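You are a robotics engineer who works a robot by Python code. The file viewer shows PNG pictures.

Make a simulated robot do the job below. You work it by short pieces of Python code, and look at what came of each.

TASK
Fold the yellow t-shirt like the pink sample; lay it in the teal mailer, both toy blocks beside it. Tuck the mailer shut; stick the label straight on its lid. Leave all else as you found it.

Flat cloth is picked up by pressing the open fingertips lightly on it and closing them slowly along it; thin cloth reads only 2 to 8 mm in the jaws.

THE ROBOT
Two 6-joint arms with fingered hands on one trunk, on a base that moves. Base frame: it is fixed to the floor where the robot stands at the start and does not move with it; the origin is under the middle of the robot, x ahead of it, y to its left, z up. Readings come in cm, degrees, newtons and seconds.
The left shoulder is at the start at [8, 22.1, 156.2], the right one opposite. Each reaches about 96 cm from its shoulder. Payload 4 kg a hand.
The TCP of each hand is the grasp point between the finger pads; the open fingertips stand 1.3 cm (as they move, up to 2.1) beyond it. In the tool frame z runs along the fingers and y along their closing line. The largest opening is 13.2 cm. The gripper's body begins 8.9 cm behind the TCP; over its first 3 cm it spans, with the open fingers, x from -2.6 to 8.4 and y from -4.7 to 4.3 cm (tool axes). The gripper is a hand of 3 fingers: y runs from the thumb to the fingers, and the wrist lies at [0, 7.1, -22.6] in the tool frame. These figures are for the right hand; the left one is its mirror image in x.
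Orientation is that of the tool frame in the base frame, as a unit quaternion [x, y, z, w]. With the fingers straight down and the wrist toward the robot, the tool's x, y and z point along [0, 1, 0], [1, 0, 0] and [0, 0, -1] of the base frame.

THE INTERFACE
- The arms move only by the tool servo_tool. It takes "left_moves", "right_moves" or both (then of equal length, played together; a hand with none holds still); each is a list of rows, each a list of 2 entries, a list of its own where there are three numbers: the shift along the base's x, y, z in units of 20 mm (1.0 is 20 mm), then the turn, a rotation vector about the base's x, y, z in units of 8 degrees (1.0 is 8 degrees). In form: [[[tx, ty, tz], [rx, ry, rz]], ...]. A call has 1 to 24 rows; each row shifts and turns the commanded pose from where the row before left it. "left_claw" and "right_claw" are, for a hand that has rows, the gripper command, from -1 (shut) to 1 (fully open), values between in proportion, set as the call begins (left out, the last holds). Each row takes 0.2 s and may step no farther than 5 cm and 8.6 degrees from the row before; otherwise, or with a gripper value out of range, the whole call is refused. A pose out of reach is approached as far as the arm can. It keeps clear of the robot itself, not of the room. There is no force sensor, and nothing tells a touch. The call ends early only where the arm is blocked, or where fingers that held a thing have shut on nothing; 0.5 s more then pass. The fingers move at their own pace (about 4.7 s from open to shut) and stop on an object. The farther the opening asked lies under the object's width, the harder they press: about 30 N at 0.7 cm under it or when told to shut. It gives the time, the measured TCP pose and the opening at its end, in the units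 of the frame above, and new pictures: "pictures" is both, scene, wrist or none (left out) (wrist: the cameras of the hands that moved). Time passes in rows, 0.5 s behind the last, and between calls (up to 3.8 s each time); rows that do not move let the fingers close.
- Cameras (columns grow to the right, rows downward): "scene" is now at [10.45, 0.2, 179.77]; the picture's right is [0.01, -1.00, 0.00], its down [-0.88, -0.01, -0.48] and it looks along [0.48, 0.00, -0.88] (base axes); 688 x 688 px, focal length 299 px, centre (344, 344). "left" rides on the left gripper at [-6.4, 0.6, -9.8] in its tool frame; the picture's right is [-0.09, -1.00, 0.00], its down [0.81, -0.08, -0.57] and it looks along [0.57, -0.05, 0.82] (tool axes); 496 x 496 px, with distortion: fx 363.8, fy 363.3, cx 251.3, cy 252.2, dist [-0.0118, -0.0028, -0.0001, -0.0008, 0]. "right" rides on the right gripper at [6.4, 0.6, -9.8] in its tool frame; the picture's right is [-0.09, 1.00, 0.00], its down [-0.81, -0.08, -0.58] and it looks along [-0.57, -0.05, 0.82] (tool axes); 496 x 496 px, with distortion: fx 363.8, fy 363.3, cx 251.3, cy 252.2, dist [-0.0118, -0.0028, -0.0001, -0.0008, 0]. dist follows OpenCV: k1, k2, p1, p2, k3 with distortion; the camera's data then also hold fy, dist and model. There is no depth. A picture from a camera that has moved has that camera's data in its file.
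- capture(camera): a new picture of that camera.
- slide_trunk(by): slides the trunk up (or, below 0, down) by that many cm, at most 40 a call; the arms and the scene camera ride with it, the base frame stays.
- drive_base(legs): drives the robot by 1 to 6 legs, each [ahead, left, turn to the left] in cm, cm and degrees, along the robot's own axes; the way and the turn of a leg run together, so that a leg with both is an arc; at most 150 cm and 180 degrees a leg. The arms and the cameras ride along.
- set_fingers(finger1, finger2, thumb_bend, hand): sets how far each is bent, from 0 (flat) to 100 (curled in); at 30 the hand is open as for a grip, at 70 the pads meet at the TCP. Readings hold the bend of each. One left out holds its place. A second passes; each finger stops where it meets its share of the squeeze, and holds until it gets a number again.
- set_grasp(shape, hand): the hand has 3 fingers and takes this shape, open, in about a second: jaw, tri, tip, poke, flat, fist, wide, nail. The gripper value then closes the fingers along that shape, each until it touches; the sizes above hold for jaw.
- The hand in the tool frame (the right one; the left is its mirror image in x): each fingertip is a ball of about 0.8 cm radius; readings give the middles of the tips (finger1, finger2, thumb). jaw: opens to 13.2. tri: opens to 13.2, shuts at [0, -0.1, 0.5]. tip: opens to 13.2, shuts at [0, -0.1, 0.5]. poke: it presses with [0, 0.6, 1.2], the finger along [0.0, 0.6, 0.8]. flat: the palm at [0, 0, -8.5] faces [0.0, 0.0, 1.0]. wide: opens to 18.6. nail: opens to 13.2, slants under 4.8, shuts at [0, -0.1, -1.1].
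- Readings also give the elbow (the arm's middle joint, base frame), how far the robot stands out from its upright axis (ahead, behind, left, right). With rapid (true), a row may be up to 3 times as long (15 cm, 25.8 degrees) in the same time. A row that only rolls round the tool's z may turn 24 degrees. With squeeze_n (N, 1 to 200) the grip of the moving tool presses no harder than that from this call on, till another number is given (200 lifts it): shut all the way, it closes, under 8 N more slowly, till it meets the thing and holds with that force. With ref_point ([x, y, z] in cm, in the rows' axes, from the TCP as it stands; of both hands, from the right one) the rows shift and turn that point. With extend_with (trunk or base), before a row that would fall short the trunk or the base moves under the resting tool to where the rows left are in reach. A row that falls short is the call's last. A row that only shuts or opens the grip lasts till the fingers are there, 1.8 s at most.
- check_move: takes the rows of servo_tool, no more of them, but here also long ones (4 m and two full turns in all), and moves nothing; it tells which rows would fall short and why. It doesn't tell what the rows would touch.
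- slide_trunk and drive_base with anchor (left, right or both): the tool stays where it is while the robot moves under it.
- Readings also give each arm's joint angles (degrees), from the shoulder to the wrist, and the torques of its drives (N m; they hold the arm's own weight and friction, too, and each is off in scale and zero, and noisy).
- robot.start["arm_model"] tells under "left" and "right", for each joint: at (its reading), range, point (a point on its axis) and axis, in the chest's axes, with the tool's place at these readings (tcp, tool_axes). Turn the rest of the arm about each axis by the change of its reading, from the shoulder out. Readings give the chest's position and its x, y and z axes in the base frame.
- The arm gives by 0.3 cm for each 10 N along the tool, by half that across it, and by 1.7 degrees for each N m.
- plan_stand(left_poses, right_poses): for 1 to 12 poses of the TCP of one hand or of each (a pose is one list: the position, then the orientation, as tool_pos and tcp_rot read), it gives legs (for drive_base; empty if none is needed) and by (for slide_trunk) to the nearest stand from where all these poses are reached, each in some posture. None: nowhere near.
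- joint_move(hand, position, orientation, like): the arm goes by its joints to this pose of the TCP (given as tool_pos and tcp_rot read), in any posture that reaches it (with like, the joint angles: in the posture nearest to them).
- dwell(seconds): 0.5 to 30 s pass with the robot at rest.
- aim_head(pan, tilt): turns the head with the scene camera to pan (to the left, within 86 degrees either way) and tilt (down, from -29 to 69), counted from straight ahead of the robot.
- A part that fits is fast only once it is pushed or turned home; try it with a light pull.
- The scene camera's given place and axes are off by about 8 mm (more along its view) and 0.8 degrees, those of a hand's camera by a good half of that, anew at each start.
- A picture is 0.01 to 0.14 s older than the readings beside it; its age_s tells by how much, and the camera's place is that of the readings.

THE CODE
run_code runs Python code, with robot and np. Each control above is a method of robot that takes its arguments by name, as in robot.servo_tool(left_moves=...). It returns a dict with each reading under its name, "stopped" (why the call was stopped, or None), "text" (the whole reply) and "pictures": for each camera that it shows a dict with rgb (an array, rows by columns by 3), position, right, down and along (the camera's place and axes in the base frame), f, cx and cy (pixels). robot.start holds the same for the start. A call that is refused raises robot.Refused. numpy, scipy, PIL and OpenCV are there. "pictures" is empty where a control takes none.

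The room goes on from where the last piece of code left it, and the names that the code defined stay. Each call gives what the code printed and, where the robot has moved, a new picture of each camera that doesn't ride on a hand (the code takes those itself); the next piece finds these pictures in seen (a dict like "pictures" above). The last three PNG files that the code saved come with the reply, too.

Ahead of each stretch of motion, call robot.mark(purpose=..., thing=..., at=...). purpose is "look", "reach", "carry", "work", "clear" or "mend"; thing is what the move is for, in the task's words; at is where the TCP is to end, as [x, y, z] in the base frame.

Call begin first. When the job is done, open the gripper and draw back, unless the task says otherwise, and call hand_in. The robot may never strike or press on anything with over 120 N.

Request:
begin()

```text
The code runs in /workdir/runs/start0.
t: 0.0
left_tool_pos: [35.68, 50.57, 89.74]
left_tcp_rot: [0.707, 0.707, -0.001, -0.001]
left_gripper_width: 13.2
left_shape: jaw
left_bend: [30.0, 30.0, 30.0]
left_fingertips: [[-1.17, 7.39, 0.52], [1.22, 7.39, 0.51], [0.02, -7.53, 0.46]]
left_joint angles: [39.5, 11.5, 0.0, 71.8, -26.5, -113.7, -43.6]
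left_joint torques: [-0.27, 11.81, -0.69, 8.64, -0.23, -0.31, -0.13]
left_elbow: [16.6, 29.2, 120.2]
right_tool_pos: [54.01, -18.49, 89.87]
right_tcp_rot: [0.707, 0.707, 0.0, 0.0]
right_gripper_width: 13.2
right_shape: jaw
right_bend: [30.0, 30.0, 30.0]
right_fingertips: [[1.2, 7.46, 0.53], [-1.2, 7.37, 0.46], [-0.02, -7.54, 0.42]]
right_joint angles: [-3.8, 27.6, 0.0, 48.0, 2.7, -115.4, 4.1]
right_joint torques: [-0.71, 17.98, 1.17, 6.08, -0.06, -0.66, 0.06]
right_elbow: [28.7, -20.7, 124.7]
trunk travel left (down, up): [-81.5, 2.5]
robot x, y, heading: [-0.03, 0.25, -0.2]
stands out: [67.0, 29.0, 56.0, 30.0]
chest position: [0.39, 0.12, 156.21]
chest axes: [[1.0, 0.0, -0.0025], [0.0, 1.0, -0.0007], [0.0025, 0.0007, 1.0]]
head pan, tilt: [0.6, 61.4]
at 0 s; pictures: scene
```

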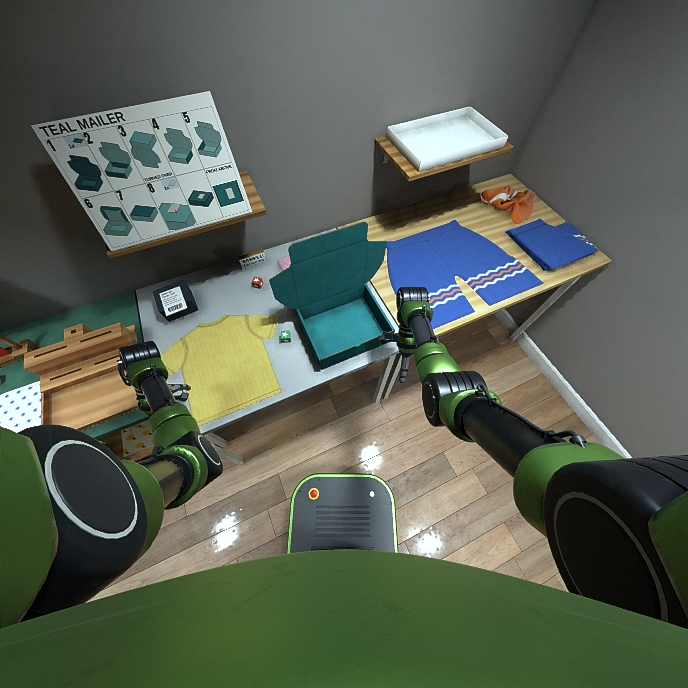

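```python
from PIL import Image
import json
print(robot.start.keys())
sc=robot.start['pictures']['scene']
print({k:v for k,v in sc.items() if k!='rgb'})
im=Image.fromarray(sc['rgb'])
im.crop((20,80,280,270)).resize((1300,950),Image.LANCZOS).save('a.png')
im.crop((130,200,430,440)).resize((1350,1080),Image.LANCZOS).save('b.png')
print(robot.start['arm_model'])
print(robot.start['text'])
```

```text
dict_keys(['stopped', 'text', 't', 'left_tool_pos', 'left_tcp_rot', 'left_gripper_width', 'left_shape', 'left_bend', 'left_fingertips', 'left_joint angles', 'left_joint torques', 'left_elbow', 'right_tool_pos', 'right_tcp_rot', 'right_gripper_width', 'right_shape', 'right_bend', 'right_fingertips', 'right_joint angles', 'right_joint torques', 'right_elbow', 'trunk travel left (down, up)', 'robot x, y, heading', 'stands out', 'chest position', 'chest axes', 'head pan, tilt', 'pictures', 'arm_model'])
{'position': array([ 10.45,   0.2 , 179.77]), 'right': array([ 9.6e-03, -1.0e+00,  7.0e-04]), 'down': array([-0.8792, -0.0088, -0.4764]), 'along': array([ 0.4764,  0.004 , -0.8792]), 'f': 298.9, 'cx': 344.0, 'cy': 344.0, 'age_s': 0.065}
{'left': {'at': [39.47, 11.47, 0.0, 71.8, -26.47, -113.7, -43.56], 'range': [[-107.0, 107.0], [-66.0, 124.0], [0.0, 0.0], [2.0, 147.0], [-164.0, 164.0], [-115.0, 115.0], [-172.0, 172.0]], 'point': [[7.59, 21.96, 10.41], [7.61, 21.97, 0.05], [9.36, 23.4, -10.97], [16.33, 29.1, -35.92], [24.38, 35.73, -40.95], [42.22, 50.41, -43.62], [37.74, 50.42, -49.0]], 'axis': [[-0.0025, -0.0007, 1.0], [0.6357, -0.7719, 0.001], [0.0, 0.0, 0.0], [0.6357, -0.7719, 0.001], [-0.7669, -0.6314, 0.115], [0.5298, -0.7239, -0.4419], [0.6399, -0.0007, 0.7684]], 'slides': [False, False, False, False, False, False, False], 'tcp': [35.23, 50.44, -66.21], 'tool_axes': [[-0.0004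, 1.0, 0.0013], [1.0, 0.0004, 0.0037], [0.0037, 0.0013, -1.0]]}, 'right': {'at': [-3.81, 27.6, 0.0, 48.02, 2.7, -115.4, 4.06], 'range': [[-107.0, 107.0], [-66.0, 124.0], [0.0, 0.0], [2.0, 147.0], [-164.0, 164.0], [-115.0, 115.0], [-172.0, 172.0]], 'point': [[7.59, -22.21, 10.38], [7.61, -22.2, 0.02], [12.84, -21.84, -9.94], [28.38, -20.8, -31.41], [38.03, -20.15, -37.77], [60.52, -18.65, -43.49], [56.05, -18.64, -48.88]], 'axis': [[0.0025, 0.0007, -1.0], [0.0665, -0.9978, -0.0006], [0.0, 0.0, 0.0], [0.0665, -0.9978, -0.0006], [0.9671, 0.0646, -0.2459], [0.0549, -0.9974, -0.0463], [-0.6391, 0.0005, -0.7692]], 'slides': [False, False, False, False, False, False, False], 'tcp': [53.56, -18.63, -66.09], 'tool_axes': [[-0.0004, 1.0, 0.001], [1.0, 0.0004, 0.0049], [0.0049, 0.001, -1.0]]}}
t: 0.0
left_tool_pos: [35.68, 50.57, 89.74]
left_tcp_rot: [0.707, 0.707, -0.001, -0.001]
left_gripper_width: 13.2
left_shape: jaw
left_bend: [30.0, 30.0, 30.0]
left_fingertips: [[-1.17, 7.39, 0.52], [1.22, 7.39, 0.51], [0.02, -7.53, 0.46]]
left_joint angles: [39.5, 11.5, 0.0, 71.8, -26.5, -113.7, -43.6]
left_joint torques: [-0.27, 11.81, -0.69, 8.64, -0.23, -0.31, -0.13]
left_elbow: [16.6, 29.2, 120.2]
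right_tool_pos: [54.01, -18.49, 89.87]
right_tcp_rot: [0.707, 0.707, 0.0, 0.0]
right_gripper_width: 13.2
right_shape: jaw
right_bend: [30.0, 30.0, 30.0]
right_fingertips: [[1.2, 7.46, 0.53], [-1.2, 7.37, 0.46], [-0.02, -7.54, 0.42]]
right_joint angles: [-3.8, 27.6, 0.0, 48.0, 2.7, -115.4, 4.1]
right_joint torques: [-0.71, 17.98, 1.17, 6.08, -0.06, -0.66, 0.06]
right_elbow: [28.7, -20.7, 124.7]
trunk travel left (down, up): [-81.5, 2.5]
robot x, y, heading: [-0.03, 0.25, -0.2]
stands out: [67.0, 29.0, 56.0, 30.0]
chest position: [0.39, 0.12, 156.21]
chest axes: [[1.0, 0.0, -0.0025], [0.0, 1.0, -0.0007], [0.0025, 0.0007, 1.0]]
head pan, tilt: [0.6, 61.4]
at 0 s; pictures: a.png, b.png
```

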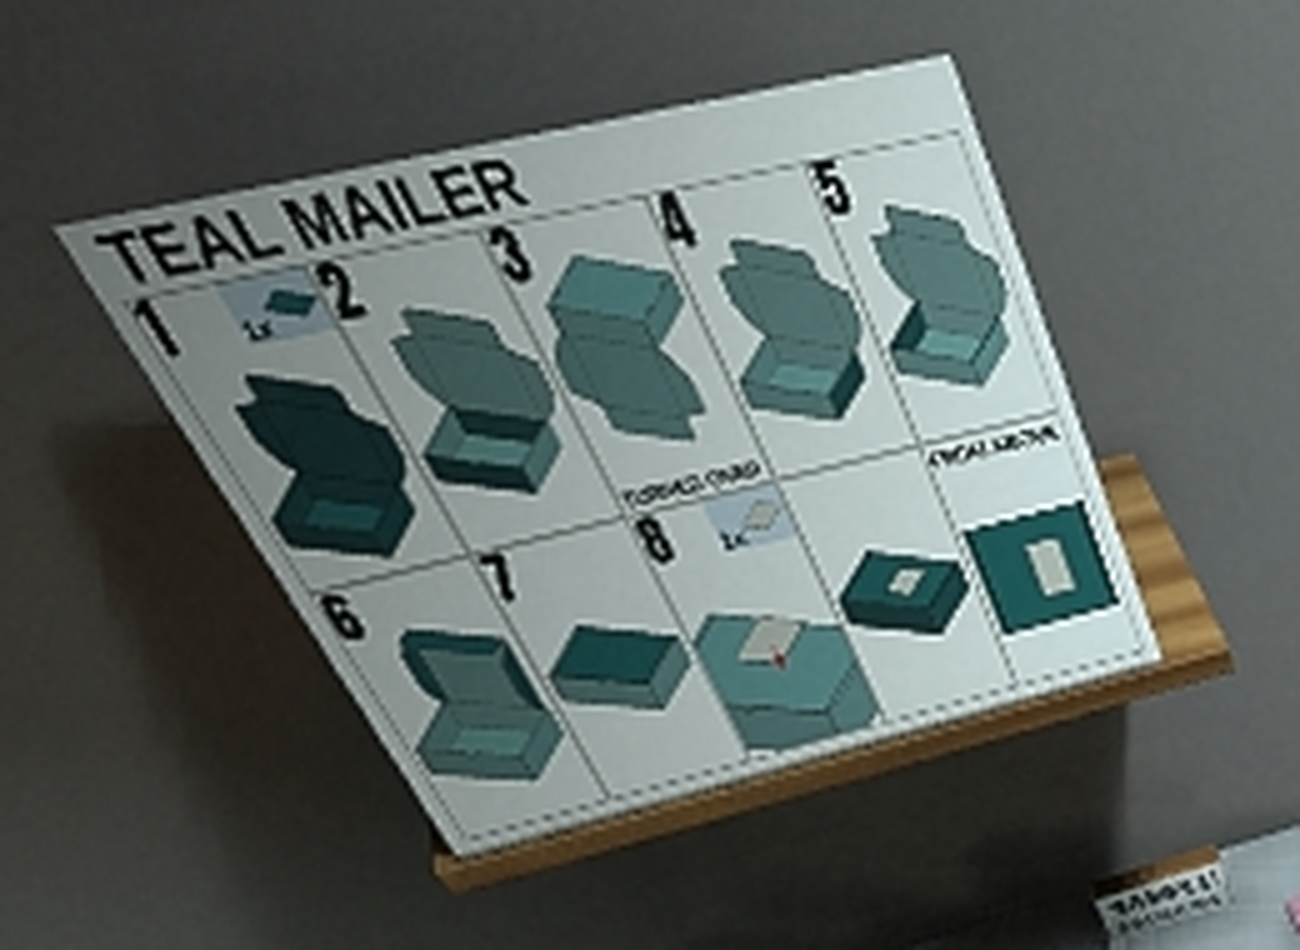

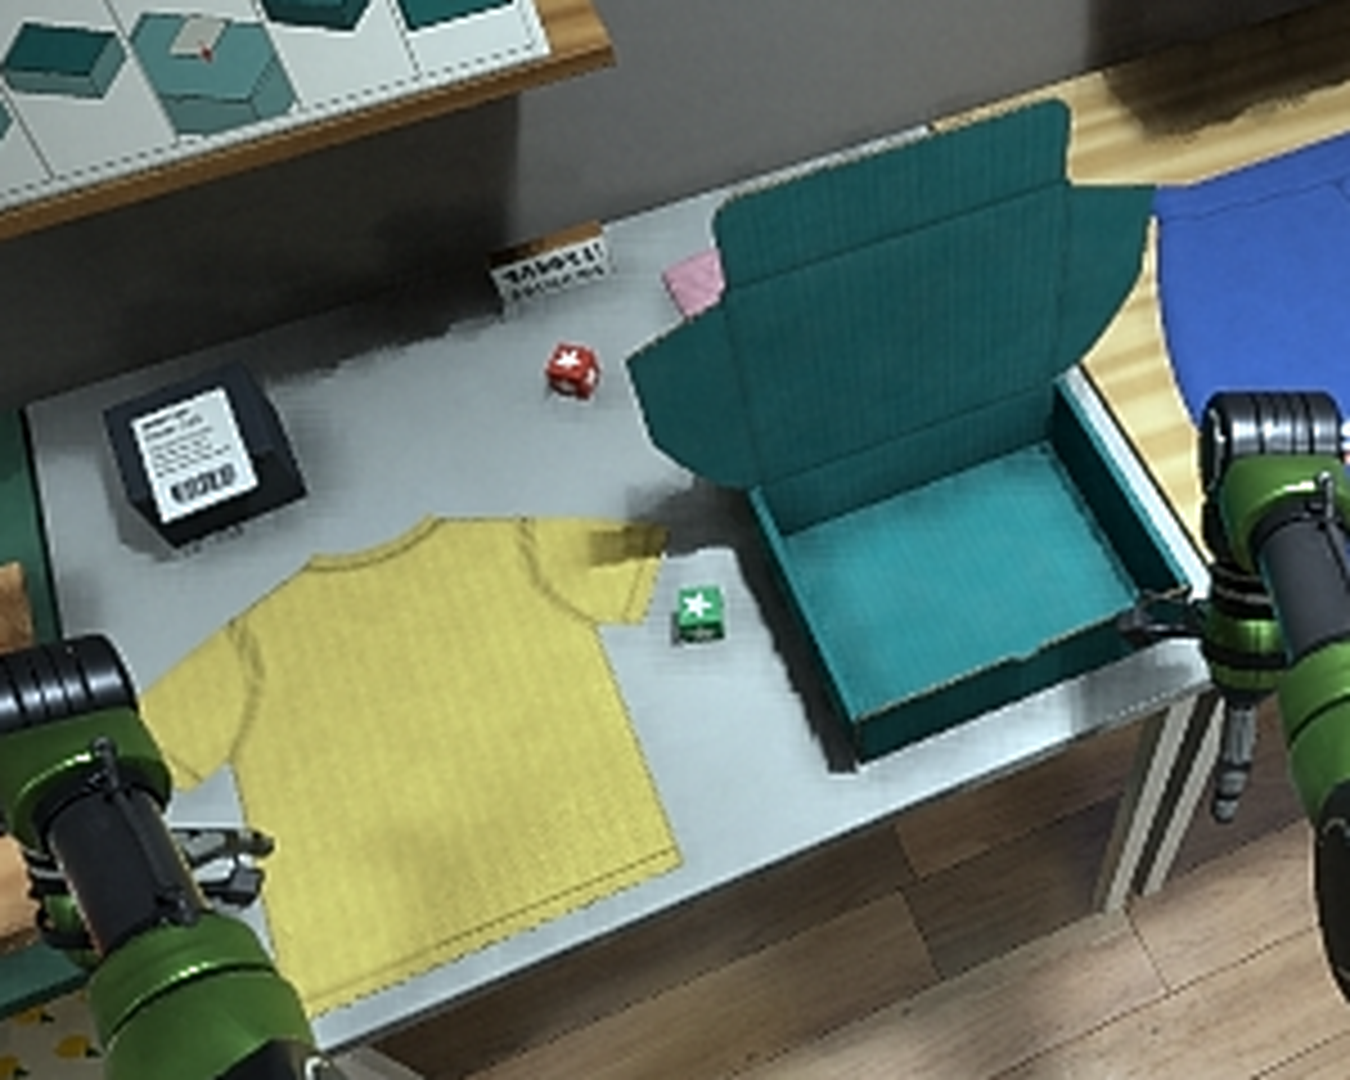

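```python
import cv2, os
def cap(c):
    r=robot.capture(camera=c)
    return r['pictures'][c]
L=cap('left');R=cap('right');S=cap('scene')
Image.fromarray(L['rgb']).resize((992,992),Image.LANCZOS).save('l.png')
Image.fromarray(R['rgb']).resize((992,992),Image.LANCZOS).save('r.png')
print({k:v for k,v in L.items() if k!='rgb'})
print({k:v for k,v in R.items() if k!='rgb'})
print({k:v for k,v in S.items() if k!='rgb'})
print(os.listdir('.'))
```

```text
{'position': array([36.27, 44.14, 99.54]), 'right': array([-0.9957, -0.0935,  0.0015]), 'down': array([-0.0756,  0.8146,  0.575 ]), 'along': array([-0.055 ,  0.5724, -0.8181]), 'f': 363.8, 'cx': 251.3, 'cy': 252.2, 'fy': 363.3, 'dist': array([-0.0118, -0.0028, -0.0001, -0.0008,  0.    ]), 'model': 'radial', 'age_s': 0.092}
{'position': array([ 54.54, -12.1 ,  99.64]), 'right': array([ 9.958e-01, -9.180e-02, -1.000e-04]), 'down': array([-0.075 , -0.8142,  0.5756]), 'along': array([-0.0529, -0.5733, -0.8177]), 'f': 363.8, 'cx': 251.3, 'cy': 252.2, 'fy': 363.3, 'dist': array([-0.0118, -0.0028, -0.0001, -0.0008,  0.    ]), 'model': 'radial', 'age_s': 0.094}
{'position': array([ 10.45,   0.2 , 179.77]), 'right': array([ 9.6e-03, -1.0e+00,  7.0e-04]), 'down': array([-0.8792, -0.0088, -0.4764]), 'along': array([ 0.4764,  0.004 , -0.8792]), 'f': 298.9, 'cx': 344.0, 'cy': 344.0, 'age_s': 0.065}
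['now.json', '.link', 'r.png', '.new', 'a.png', '.mark', '.shown', 'l.png', 'printed.txt', 'pics', 'b.png']
at 0 s; pictures: l.png, r.png
```

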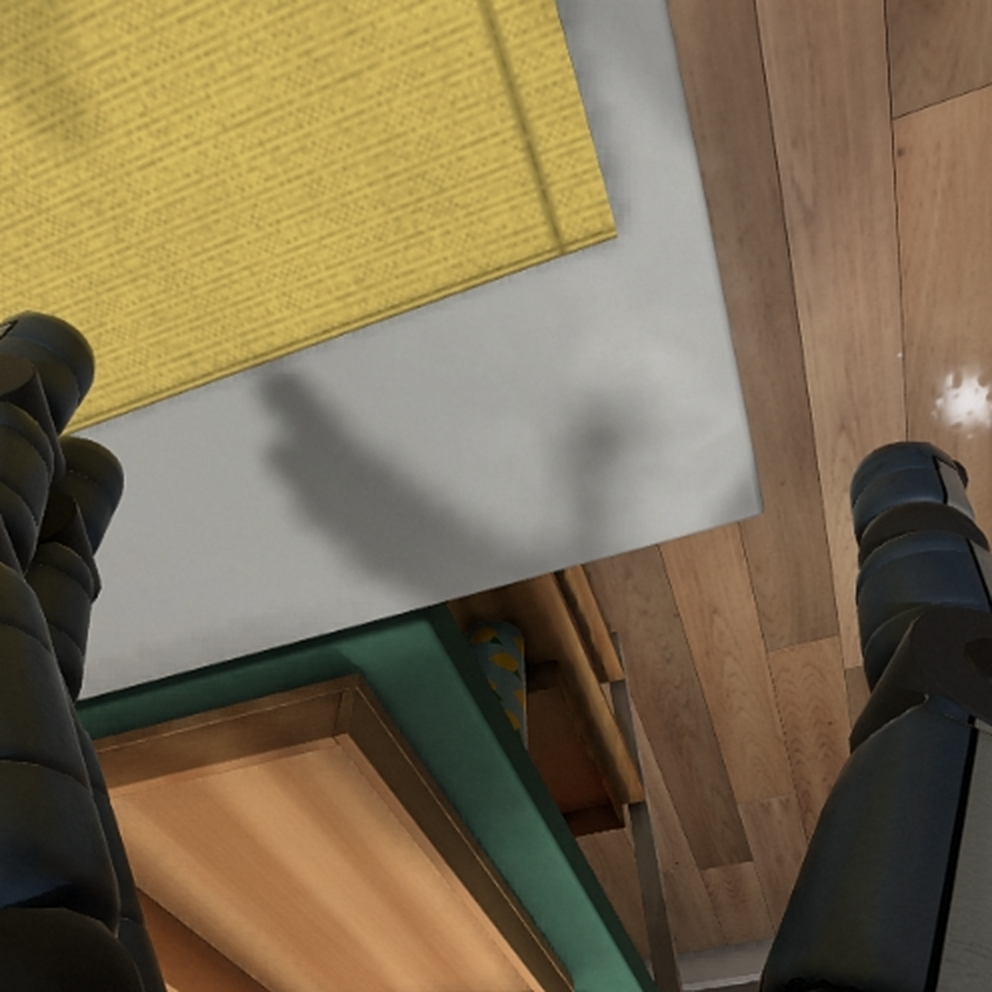

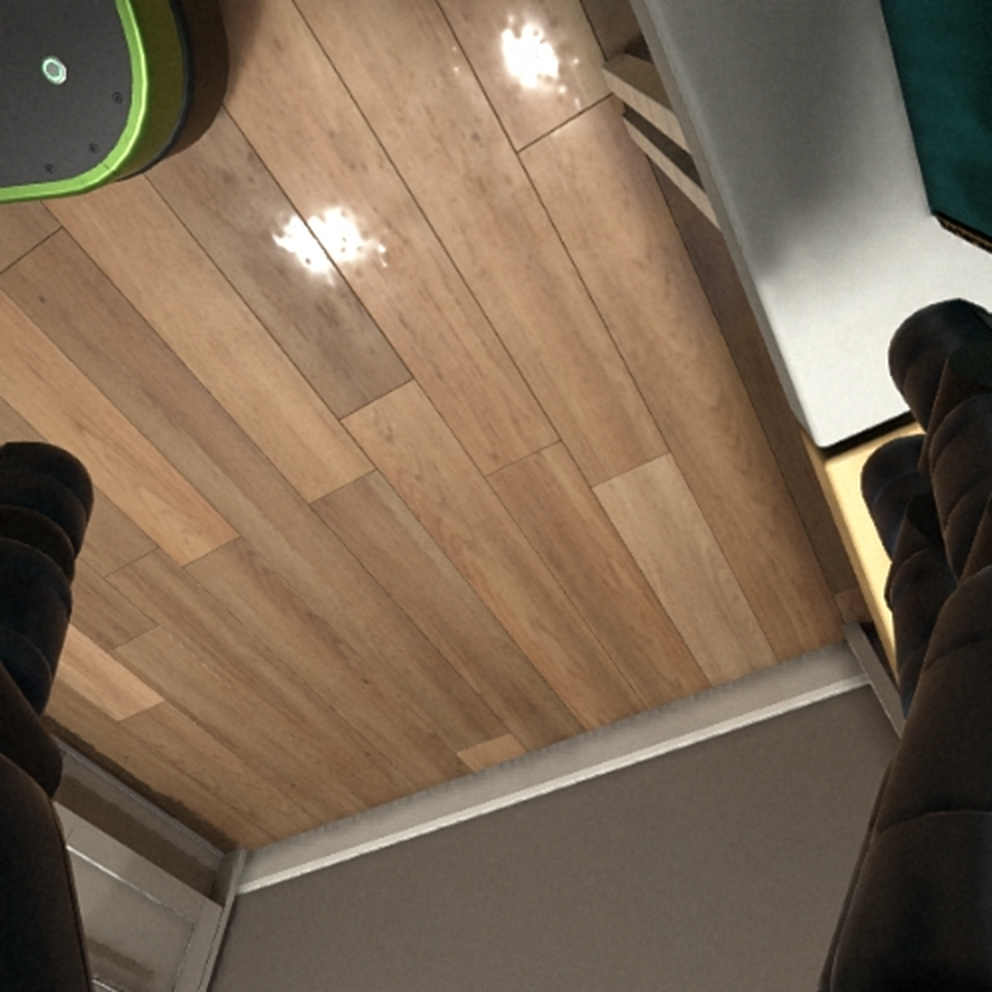

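```python
def ray(c,u,v):
    if 'dist' in c and c['dist'] is not None:
        K=np.array([[c['f'],0,c['cx']],[0,c['fy'],c['cy']],[0,0,1]])
        p=cv2.undistortPoints(np.array([[[u,v]]],float),K,np.array(c['dist'],float))[0,0]
    else:
        p=[(u-c['cx'])/c['f'],(v-c['cy'])/c['f']]
    d=np.array(c['right'])*p[0]+np.array(c['down'])*p[1]+np.array(c['along'])
    return np.array(c['position'],float),d/np.linalg.norm(d)
def onz(c,u,v,z):
    o,d=ray(c,u,v); return o+d*(z-o[2])/d[2]
def proj(c,P):
    P=np.atleast_2d(P)-np.array(c['position'])
    q=np.stack([P@c['right'],P@c['down'],P@c['along']],1)
    if 'dist' in c and c['dist'] is not None:
        K=np.array([[c['f'],0,c['cx']],[0,c['fy'],c['cy']],[0,0,1]])
        return cv2.projectPoints(q.reshape(-1,1,3),np.zeros(3),np.zeros(3),K,np.array(c['dist'],float))[0][:,0]
    return np.stack([q[:,0]/q[:,2]*c['f']+c['cx'],q[:,1]/q[:,2]*c['f']+c['cy']],1)
def tri(obs):
    A=np.zeros((3,3));b=np.zeros(3)
    rs=[ray(*o) for o in obs]
    for o,d in rs:
        M=np.eye(3)-np.outer(d,d);A+=M;b+=M@o
    P=np.linalg.solve(A,b)
    return P,[float(np.linalg.norm(np.cross(P-o,d))) for o,d in rs]
def B(x,y): return (130+x/4.5-0.5,200+y/4.5-0.5)
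np.set_printoptions(precision=2,suppress=True)
for z in [70,72,74,76,78,80]:
    print(z,'L corner',onz(L,381,256,z),'L edge',onz(L,333,0,z),'Rcorner',onz(R,410,224,z),'R edge',onz(R,325,0,z))
    print('   S edge',onz(S,*B(335,1045),z),onz(S,*B(1165,705),z),' shirt L', onz(L,308,118,z),onz(L,35,216,z),onz(S,*B(275,960),z),onz(S,*B(232,768),z))
```

```text
70 L corner [21.29 64.07 70.  ] L edge [30.75 43.69 70.  ] Rcorner [ 67.9 -31.   70. ] R edge [ 59.48 -12.65  70.  ]
   S edge [33.48 50.81 70.  ] [ 64.45 -17.5   70.  ]  shirt L [31.03 51.48 70.  ] [54.69 62.57 70.  ] [40.3  57.36 70.  ] [57.42 65.54 70.  ]
72 L corner [22.3  62.72 72.  ] L edge [31.13 43.72 72.  ] Rcorner [ 67.   -29.73  72.  ] R edge [ 59.14 -12.62  72.  ]
   S edge [33.06 49.89 72.  ] [ 63.47 -17.18  72.  ]  shirt L [31.39 50.99 72.  ] [53.44 61.32 72.  ] [39.75 56.32 72.  ] [56.56 64.35 72.  ]
74 L corner [23.32 61.37 74.  ] L edge [31.5  43.75 74.  ] Rcorner [ 66.1  -28.45  74.  ] R edge [ 58.81 -12.58  74.  ]
   S edge [32.64 48.97 74.  ] [ 62.49 -16.85  74.  ]  shirt L [31.74 50.49 74.  ] [52.19 60.07 74.  ] [39.21 55.28 74.  ] [55.71 63.16 74.  ]
76 L corner [24.33 60.02 76.  ] L edge [31.87 43.78 76.  ] Rcorner [ 65.2  -27.18  76.  ] R edge [ 58.48 -12.54  76.  ]
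   S edge [32.22 48.05 76.  ] [ 61.5  -16.53  76.  ]  shirt L [32.1  49.99 76.  ] [50.95 58.82 76.  ] [38.67 54.24 76.  ] [54.85 61.97 76.  ]
78 L corner [25.34 58.67 78.  ] L edge [32.25 43.81 78.  ] Rcorner [ 64.3 -25.9  78. ] R edge [ 58.14 -12.5   78.  ]
   S edge [31.8  47.12 78.  ] [ 60.52 -16.21  78.  ]  shirt L [32.45 49.49 78.  ] [49.7  57.58 78.  ] [38.12 53.2  78.  ] [54.   60.78 78.  ]
80 L corner [26.36 57.32 80.  ] L edge [32.62 43.84 80.  ] Rcorner [ 63.39 -24.63  80.  ] R edge [ 57.81 -12.47  80.  ]
   S edge [31.38 46.2  80.  ] [ 59.53 -15.89  80.  ]  shirt L [32.81 49.   80.  ] [48.45 56.33 80.  ] [37.58 52.15 80.  ] [53.14 59.59 80.  ]
at 0 s; pictures: none, as the robot has not moved
```

```python
th=np.radians(25.5)
Rt=np.array([[np.cos(th),-np.sin(th),0],[np.sin(th),np.cos(th),0],[0,0,1]])
def T(p): return Rt.T@np.array(p)
z=76
pts={'hemR':(683,862,z),'hemL':(310,1015,z),'pitR':(598,627,z),'slvR1':(642,622,z),'slvR2':(668,525,z),'neckR':(432,517,z),'neckL':(312,556,z),'pitL':(232,768,z),'slvL1':(190,790,z),
'green':(698,605,z+3),'red':(570,358,z+3),'pink':(665,272,z+1),'pink2':(690,318,z+1),'boxFLb':(860,768,z),'boxFLt':(853,718,z+7),'boxFRt':(1190,585,z+7),'boxBLt':(752,487,z+7),'boxBRt':(1065,372,z+7),'inBL':(785,537,z),'inBR':(1048,443,z),'tabBL':(25,408,z),'tabBR':(930,127,z),'label':(195,455,z+6),'card':(555,290,z),'shelfR':(612,62,115)}
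for k,(x,y,zz) in pts.items(): print(k,T(onz(S,*B(x,y),zz)))
print('box FR bottom by right cam',[T(onz(R,465,106,zz)) for zz in (72,74,76,78)])
print('base front', onz(S,344,474,25), onz(S,344,474,35))
print(open('now.json').read()[:500])
```

```text
hemR [52.44  0.81 76.  ]
hemL [52.83 30.73 76.  ]
pitR [76.3   0.41 76.  ]
slvR1 [75.15 -3.29 76.  ]
slvR2 [83.98 -8.74 76.  ]
neckR [94.05 10.8  76.  ]
neckL [94.44 21.79 76.  ]
pitL [76.19 32.32 76.  ]
slvL1 [75.64 35.85 76.  ]
green [72.82 -8.26 79.  ]
red [104.19  -6.34  79.  ]
pink [112.94 -18.56  77.  ]
pink2 [105.99 -18.82  77.  ]
boxFLb [ 54.02 -15.37  76.  ]
boxFLt [ 55.24 -15.8   83.  ]
boxFRt [ 54.73 -46.26  83.  ]
boxBLt [ 79.65 -16.42  83.  ]
boxBRt [ 79.61 -47.14  83.  ]
inBL [ 78.19 -18.07  76.  ]
inBR [ 77.6 -44.8  76. ]
tabBL [123.26  43.47  76.  ]
tabBR [122.12 -52.45  76.  ]
label [104.7   27.53  82.  ]
card [116.34  -7.66  76.  ]
shelfR [ 95.54 -16.42 115.  ]
box FR bottom by right cam [array([ 54.12, -47.89,  72.  ]), array([ 53.39, -46.91,  74.  ]), array([ 52.65, -45.93,  76.  ]), array([ 51.92, -44.96,  78.  ])]
base front [23.84  0.22 25.  ] [22.98  0.22 35.  ]
{"scene": "pics/001_scene"}
at 0 s; pictures: none, as the robot has not moved
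```

```python
from scipy.spatial.transform import Rotation as Ro, Slerp
from scipy.optimize import least_squares
AM=robot.start['arm_model']
def fk(hand,q,full=False):
    m=AM[hand];Rm=np.eye(3);t=np.zeros(3);P=[]
    for i in range(7):
        p=np.array(m['point'][i]);P.append(Rm@p+t)
        a=np.array(m['axis'][i],float)
        if np.linalg.norm(a)<.5: continue
        Ri=Ro.from_rotvec(a/np.linalg.norm(a)*np.radians(q[i]-m['at'][i])).as_matrix()
        t=t+Rm@(p-Ri@p);Rm=Rm@Ri
    tcp=Rm@np.array(m['tcp'])+t;A=Rm@np.array(m['tool_axes']).T
    return (tcp,A,np.array(P)) if full else (tcp,A)
IDX=[0,1,3,4,5,6]
def ik(hand,p,A,q0=None,n=1):
    m=AM[hand];lo=np.array([m['range'][i][0] for i in IDX]);hi=np.array([m['range'][i][1] for i in IDX])
    def mk(x):
        q=np.zeros(7);q[IDX]=x;return q
    def res(x):
        t,Rm=fk(hand,mk(x));return np.r_[t-p,Ro.from_matrix(Rm@A.T).as_rotvec()*30]
    x0=np.clip(np.array(q0 if q0 is not None else m['at'],float)[IDX],lo+.01,hi-.01)
    s=least_squares(res,x0,bounds=(lo,hi),max_nfev=60)
    return mk(s.x),np.linalg.norm(s.fun)
def Rdown(yaw=0,pitch=0,roll=0):
    # tool y along +x (table frame) at yaw 0; pitch>0 : fingers lean forward (+x), roll>0: fingers lean to +y (applied after yaw, in table axes)
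    A=np.array([[0,1,0],[1,0,0],[0,0,-1]],float).T
    return Ro.from_euler('x',roll,degrees=True).as_matrix()@Ro.from_euler('y',-pitch,degrees=True).as_matrix()@Ro.from_euler('z',yaw,degrees=True).as_matrix()@A
for hand in ['right']:
  for cz in [156,146,136,126]:
    for x in [35,50,65,80]:
      out=[]
      for yaw in [-135,-90,-45,0,45,90,135,180]:
        q,e=ik(hand,np.array([x,-12,77-cz]),Rdown(yaw))
        out.append('%d:%s'%(yaw,('%d/%d/%d'%(q[4],q[5],q[6])) if e<.1 else 'X'))
      print(cz,x,out)
```

```text
156 35 ['-135:38/-33/120', '-90:44/-65/76', '-45:31/-89/46', '0:10/-100/14', '45:-12/-99/-17', '90:-32/-87/-48', '135:-45/-63/-79', '180:-34/-30/-127']
156 50 ['-135:42/-34/112', '-90:46/-61/68', '-45:X', '0:X', '45:X', '90:X', '135:-48/-52/-83', '180:-25/-24/-144']
156 65 ['-135:X', '-90:X', '-45:X', '0:X', '45:X', '90:X', '135:X', '180:X']
156 80 ['-135:X', '-90:X', '-45:X', '0:X', '45:X', '90:X', '135:X', '180:X']
146 35 ['-135:27/-47/134', '-90:40/-78/88', '-45:32/-105/56', '0:X', '45:X', '90:-33/-103/-59', '135:-40/-76/-92', '180:-24/-44/-141']
146 50 ['-135:29/-51/130', '-90:40/-79/86', '-45:30/-101/50', '0:8/-111/11', '45:-18/-109/-27', '90:-36/-94/-64', '135:-39/-67/-101', '180:-15/-43/-156']
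146 65 ['-135:37/-42/118', '-90:X', '-45:X', '0:X', '45:X', '90:X', '135:-46/-51/-92', '180:-13/-32/-159']
146 80 ['-135:X', '-90:X', '-45:X', '0:X', '45:X', '90:X', '135:X', '180:X']
136 35 ['-135:22/-61/143', '-90:39/-91/99', '-45:X', '0:X', '45:X', '90:X', '135:-39/-88/-102', '180:-19/-59/-148']
136 50 ['-135:25/-66/139', '-90:39/-92/97', '-45:X', '0:X', '45:X', '90:-38/-108/-76', '135:-36/-81/-112', '180:-11/-59/-161']
136 65 ['-135:27/-60/133', '-90:40/-83/88', '-45:X', '0:X', '45:X', '90:-38/-92/-70', '135:-36/-70/-111', '180:-9/-52/-165']
136 80 ['-135:X', '-90:X', '-45:X', '0:X', '45:X', '90:X', '135:X', '180:X']
126 35 ['-135:20/-78/150', '-90:41/-104/111', '-45:X', '0:X', '45:X', '90:X', '135:-40/-102/-114', '180:-17/-76/-154']
126 50 ['-135:23/-81/146', '-90:41/-105/108', '-45:X', '0:X', '45:X', '90:X', '135:-36/-94/-122', '180:-10/-76/-165']
126 65 ['-135:24/-75/141', '-90:40/-96/99', '-45:X', '0:X', '45:X', '90:-40/-107/-82', '135:-34/-84/-121', '180:-7/-68/-168']
126 80 ['-135:X', '-90:X', '-45:X', '0:X', '45:X', '90:X', '135:X', '180:-8/-44/-167']
at 0 s; pictures: none, as the robot has not moved
```

```python
ST={'r':robot.start}
def upd(r):
    ST['r']=r
    if r.get('stopped'): print('STOPPED:',r['stopped'])
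    return r
def W(p): return Rt@np.array(p,float)
def pose(hand,r=None):
    r=r or ST['r']
    return T(r[hand+'_tool_pos']), Rt.T@Ro.from_quat(r[hand+'_tcp_rot']).as_matrix()
def rows_from(Ps,As):
    rows=[]
    for i in range(1,len(Ps)):
        d=Rt@(Ps[i]-Ps[i-1])/2.0
        rv=Rt@Ro.from_matrix(As[i]@As[i-1].T).as_rotvec(degrees=True)/8.0
        rows.append([[float(x) for x in d],[float(x) for x in rv]])
    return rows
def lin(p0,A0,p1,A1,n,ease=True):
    s=np.linspace(0,1,n+1)
    if ease: s=0.5*s+0.5*(3*s**2-2*s**3)
    sl=Slerp([0,1],Ro.from_matrix([A0,A1]))
    return [p0+(p1-p0)*x for x in s],[sl(min(1,max(0,x))).as_matrix() for x in s]
def show(r=None):
    r=r or ST['r']
    print('t',r['t'],'base',T([*r['robot x, y, heading'][:2],0])[:2],r['robot x, y, heading'][2],'chest z',r['chest position'][2])
    for h in ('left','right'):
        p,A=pose(h,r)
        print(h,p,'z',A[:,2],'y',A[:,1],'w',r[h+'_gripper_width'],'q',r[h+'_joint angles'])
# ready poses in the (still unturned) base frame
pl,Al=pose('left');pr,Ar=pose('right')
tl=T([38,35,100]);tr=T([39,-26,102])
Atl=Rt.T@Rdown(-80);Atr=Rt.T@Rdown(75)
n=12
lm=rows_from(*lin(pl,Al,tl,Atl,n));rm=rows_from(*lin(pr,Ar,tr,Atr,n))
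c=robot.check_move(left_moves=lm,right_moves=rm);print(c['text'])
```

```text
right hand would fall short: row 1, 2, 3, 4, 5, 6, 7, 8, 9, 10, 11, 12 (row 1: joint 5 at its end (1 is at the shoulder); short by 1.0 cm and 3.0 degrees; another posture of the arm reaches the last pose; with extend_with the robot looks for a place from which the rows are in reach)
left fingertips at the last pose, as now bent (base frame): [[38.0, 27.4, 99.6], [40.4, 27.9, 99.6], [36.6, 42.3, 99.7]]
right fingertips at the last pose, as now bent (base frame): [[39.7, -18.6, 101.6], [42.0, -19.2, 101.6], [37.0, -33.3, 101.7]]
at 0 s; pictures: scene
```

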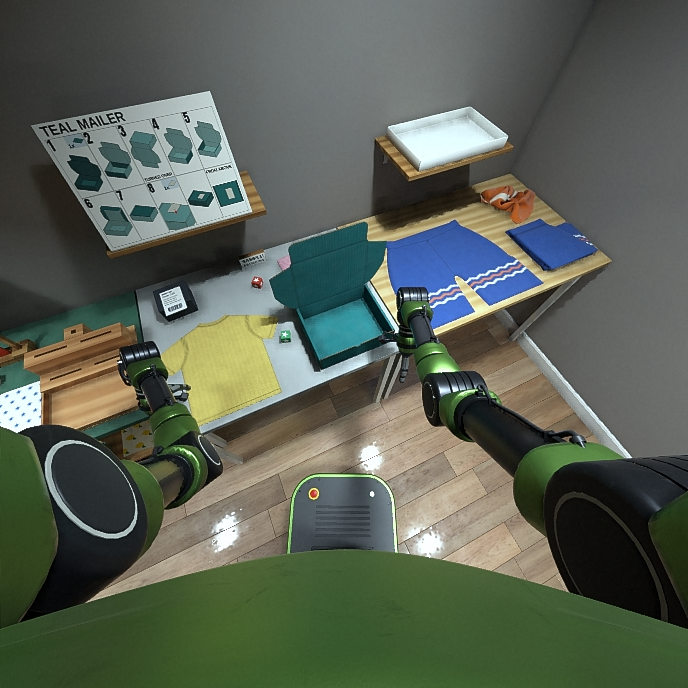

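```python
def chest(r=None):
    r=r or ST['r']
    return np.array(r['chest position']),np.array(r['chest axes']).T
def ik_path(hand,Ps,As,q0=None,ch=None,verbose=False):
    cp,cA=ch or chest()
    q=np.array(q0 if q0 is not None else ST['r'][hand+'_joint angles'])
    Q=[];E=[]
    for p,A in zip(Ps,As):
        q,e=ik(hand,cA.T@(W(p)-cp),cA.T@Rt@A,q);Q.append(q);E.append(e)
    return np.array(Q),np.array(E)
Atr=Rt.T@Rdown(75,15)
Atl=Rt.T@Rdown(-85,10)
for h,p,A,t,At in (('left',pl,Al,tl,Atl),('right',pr,Ar,tr,Atr)):
    Q,E=ik_path(h,*lin(p,A,t,At,12));print(Q[:,[0,1,3,4,5,6]].round(0),E)
lm=rows_from(*lin(pl,Al,tl,Atl,13));rm=rows_from(*lin(pr,Ar,tr,Atr,13))
c=robot.check_move(left_moves=lm,right_moves=rm);print(c['text'])
```

```text
[[  39.   12.   71.  -26. -114.  -43.]
 [  38.   10.   74.  -28. -113.  -47.]
 [  36.    8.   79.  -30. -112.  -51.]
 [  34.    5.   84.  -32. -111.  -56.]
 [  31.    2.   89.  -34. -109.  -61.]
 [  28.   -1.   94.  -36. -107.  -67.]
 [  25.   -4.   99.  -37. -104.  -72.]
 [  22.   -7.  103.  -38. -101.  -77.]
 [  20.  -10.  108.  -39.  -97.  -82.]
 [  17.  -12.  111.  -39.  -94.  -87.]
 [  15.  -14.  114.  -38.  -91.  -91.]
 [  14.  -15.  116.  -38.  -89.  -94.]
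 [  12.  -16.  118.  -38.  -87.  -97.]] [0. 0. 0. 0. 0. 0. 0. 0. 0. 0. 0. 0. 0.]
[[  -4.   28.   46.    3. -115.    4.]
 [  -4.   27.   49.   -0. -115.    1.]
 [  -5.   24.   53.   -4. -115.   -4.]
 [  -5.   20.   61.   -9. -115.  -11.]
 [  -5.   14.   71.  -14. -115.  -19.]
 [  -5.    8.   81.  -20. -115.  -28.]
 [  -6.    3.   90.  -25. -115.  -37.]
 [  -6.   -1.   98.  -30. -115.  -45.]
 [  -7.   -4.  104.  -34. -115.  -53.]
 [  -8.   -7.  110.  -37. -113.  -60.]
 [  -7.  -11.  115.  -39. -110.  -66.]
 [  -7.  -14.  118.  -39. -106.  -70.]
 [  -6.  -16.  121.  -40. -103.  -74.]] [0.   0.87 2.03 3.12 3.78 3.8  3.23 2.19 0.86 0.   0.   0.   0.  ]
right hand would fall short: row 1, 2, 3, 4, 5, 6, 7, 8, 9, 10, 11, 12, 13 (row 1: joint 5 at its end (1 is at the shoulder); short by 0.9 cm and 3.0 degrees; another posture of the arm reaches the last pose; with extend_with the robot looks for a place from which the rows are in reach)
left fingertips at the last pose, as now bent (base frame): [[37.4, 27.5, 99.5], [39.8, 27.7, 99.9], [37.3, 42.4, 99.6]]
right fingertips at the last pose, as now bent (base frame): [[39.8, -18.6, 101.8], [42.0, -19.2, 102.4], [37.1, -33.3, 101.2]]
at 0 s; pictures: scene
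```

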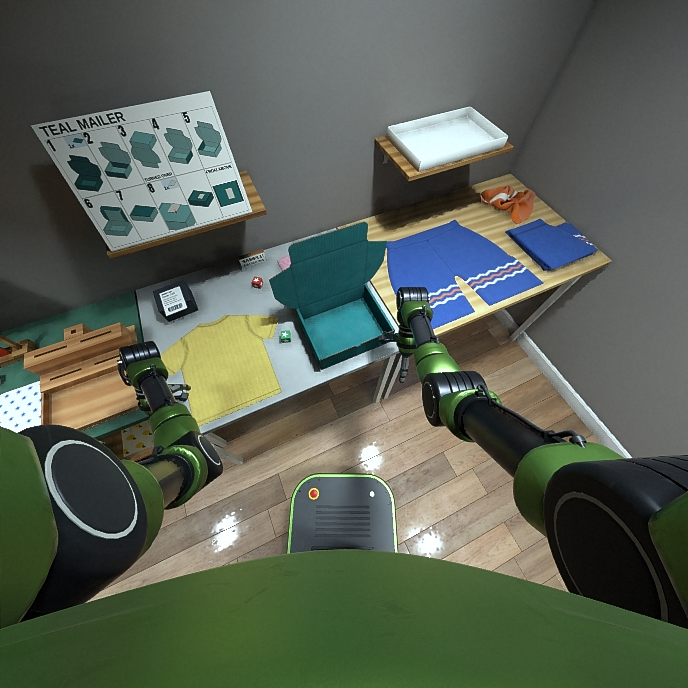

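```python
def fkT(hand,q,ch=None):
    cp,cA=ch or chest()
    t,A=fk(hand,q);return T(cp+cA@t),Rt.T@cA@A
def jpath(hand,p1,A1,n,p0=None,A0=None,q0=None):
    if p0 is None: p0,A0=pose(hand)
    q0=np.array(q0 if q0 is not None else ST['r'][hand+'_joint angles'])
    Q,E=ik_path(hand,*lin(p0,A0,np.array(p1,float),A1,6),q0=q0)
    q1=Q[-1]
    if E[-1]>.05: print('IK err',E[-1],q1)
    s=np.linspace(0,1,n+1);s=0.5*s+0.5*(3*s**2-2*s**3)
    f0=fkT(hand,q0);dp=p0-f0[0];dr=Ro.from_matrix(A0@f0[1].T).as_rotvec()
    Ps=[];As=[]
    for x in s:
        p,A=fkT(hand,q0+(q1-q0)*x);Ps.append(p+dp*(1-x));As.append(Ro.from_rotvec(dr*(1-x)).as_matrix()@A)
    return Ps,As
lp=jpath('left',tl,Atl,14);rp=jpath('right',tr,Atr,14)
print(np.array(rp[0]))
lm=rows_from(*lp);rm=rows_from(*rp)
print(max(np.linalg.norm(r[1]) for r in lm+rm)*8)
c=robot.check_move(left_moves=lm,right_moves=rm);print(c['text'])
```

```text
[[ 40.79 -39.94  89.87]
 [ 40.66 -40.04  89.7 ]
 [ 40.42 -40.15  89.59]
 [ 40.01 -40.23  89.61]
 [ 39.38 -40.28  89.83]
 [ 38.49 -40.29  90.3 ]
 [ 37.34 -40.26  91.03]
 [ 35.93 -40.2   92.02]
 [ 34.28 -40.14  93.26]
 [ 32.46 -40.1   94.69]
 [ 30.55 -40.08  96.25]
 [ 28.65 -40.1   97.86]
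 [ 26.85 -40.14  99.43]
 [ 25.26 -40.2  100.85]
 [ 24.01 -40.26 102.  ]]
7.705668236365769
every row is in reach
left fingertips at the last pose, as now bent (base frame): [[37.4, 27.5, 99.5], [39.8, 27.7, 99.9], [37.3, 42.4, 99.6]]
right fingertips at the last pose, as now bent (base frame): [[39.7, -18.6, 101.8], [42.0, -19.2, 102.4], [37.1, -33.3, 101.2]]
at 0 s; pictures: scene
```

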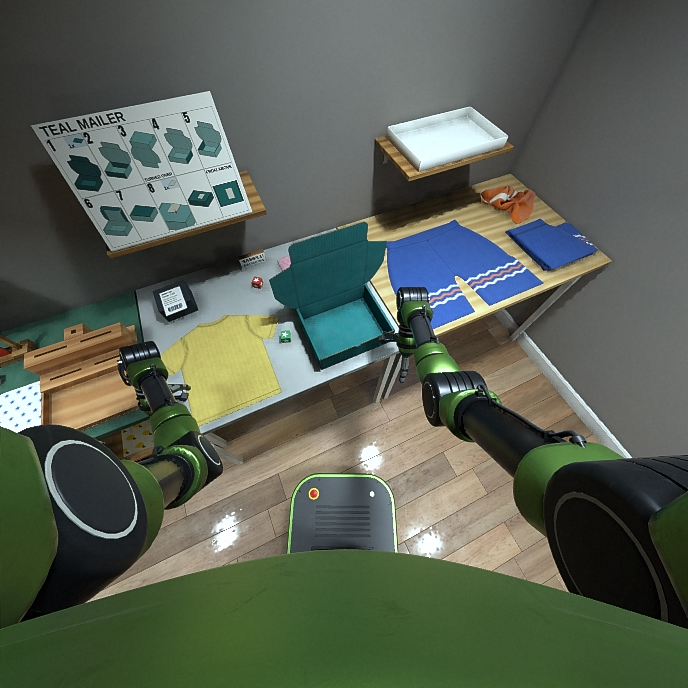

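```python
print('leg feet',T(onz(S,241,463,0)),T(onz(S,377,402,0)),'base',onz(S,289,520,25),onz(S,397,520,25))
robot.mark(purpose='reach',thing='yellow t-shirt',at=[float(x) for x in W([60,-15,102])])
upd(robot.servo_tool(left_moves=lm,right_moves=rm,left_claw=0.0,right_claw=0.0))
d=W([21,11,0])[:2]
h=np.radians(25.5)/2
leg=np.array([[np.cos(h),np.sin(h)],[-np.sin(h),np.cos(h)]])@d/(np.sin(h)/h)
r=upd(robot.drive_base(legs=[[float(leg[0]),float(leg[1]),25.6]]))
show()
S1=r['pictures']['scene']
print({k:v for k,v in S1.items() if k!='rgb'})
```

```text
leg feet [53.18 39.15  0.  ] [ 52.15 -46.82   0.  ] base [ 4.7 24.6 25. ] [  5.17 -23.62  25.  ]
t 5.8 base [20.78 10.79] 25.4 chest z 156.21
left [58.91 45.84 99.97] z [ 0.17 -0.   -0.98] y [ 0.09 -1.    0.02] w 6.56 q [12.5, -16.5, 0.0, 118.3, -37.4, -87.0, -96.7]
right [ 59.86 -15.19 102.01] z [ 0.26  0.   -0.97] y [0.25 0.97 0.07] w 6.56 q [-6.0, -16.5, 0.0, 121.5, -39.6, -103.0, -73.9]
{'position': array([ 23.31,  23.41, 179.77]), 'right': array([ 0.44, -0.9 ,  0.  ]), 'down': array([-0.79, -0.39, -0.48]), 'along': array([ 0.43,  0.21, -0.88]), 'f': 298.9, 'cx': 344.0, 'cy': 344.0, 'age_s': 0.085}
at 6 s; pictures: scene
```

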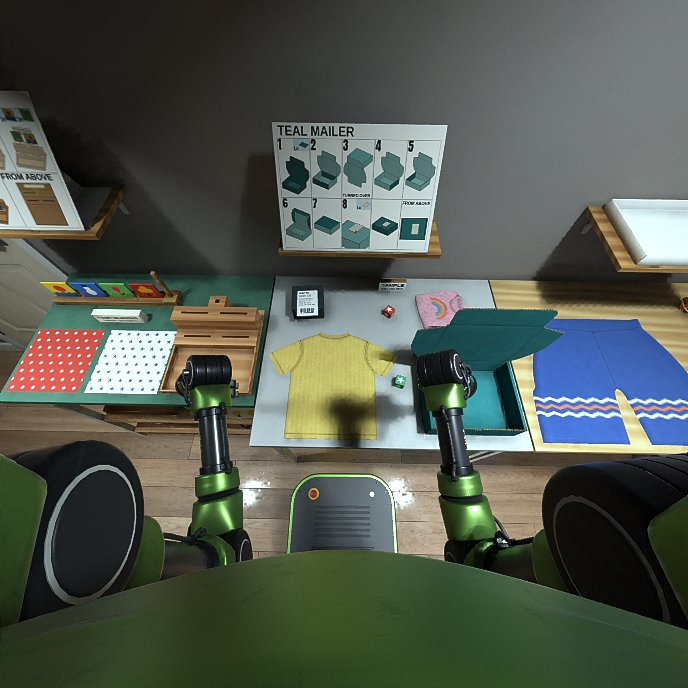

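```python
def crop(c,box,s,name):
    Image.fromarray(c['rgb']).crop(box).resize((int((box[2]-box[0])*s),int((box[3]-box[1])*s)),Image.BICUBIC).save(name)
crop(S1,(250,265,570,460),4.5,'a.png')
L1=cap('left');R1=cap('right')
Image.fromarray(np.hstack([L1['rgb'],R1['rgb']])).resize((1488,744),Image.LANCZOS).save('b.png')
crop(S1,(265,112,455,262),7,'c.png')
```

```text
at 6 s; pictures: a.png, b.png, c.png
```

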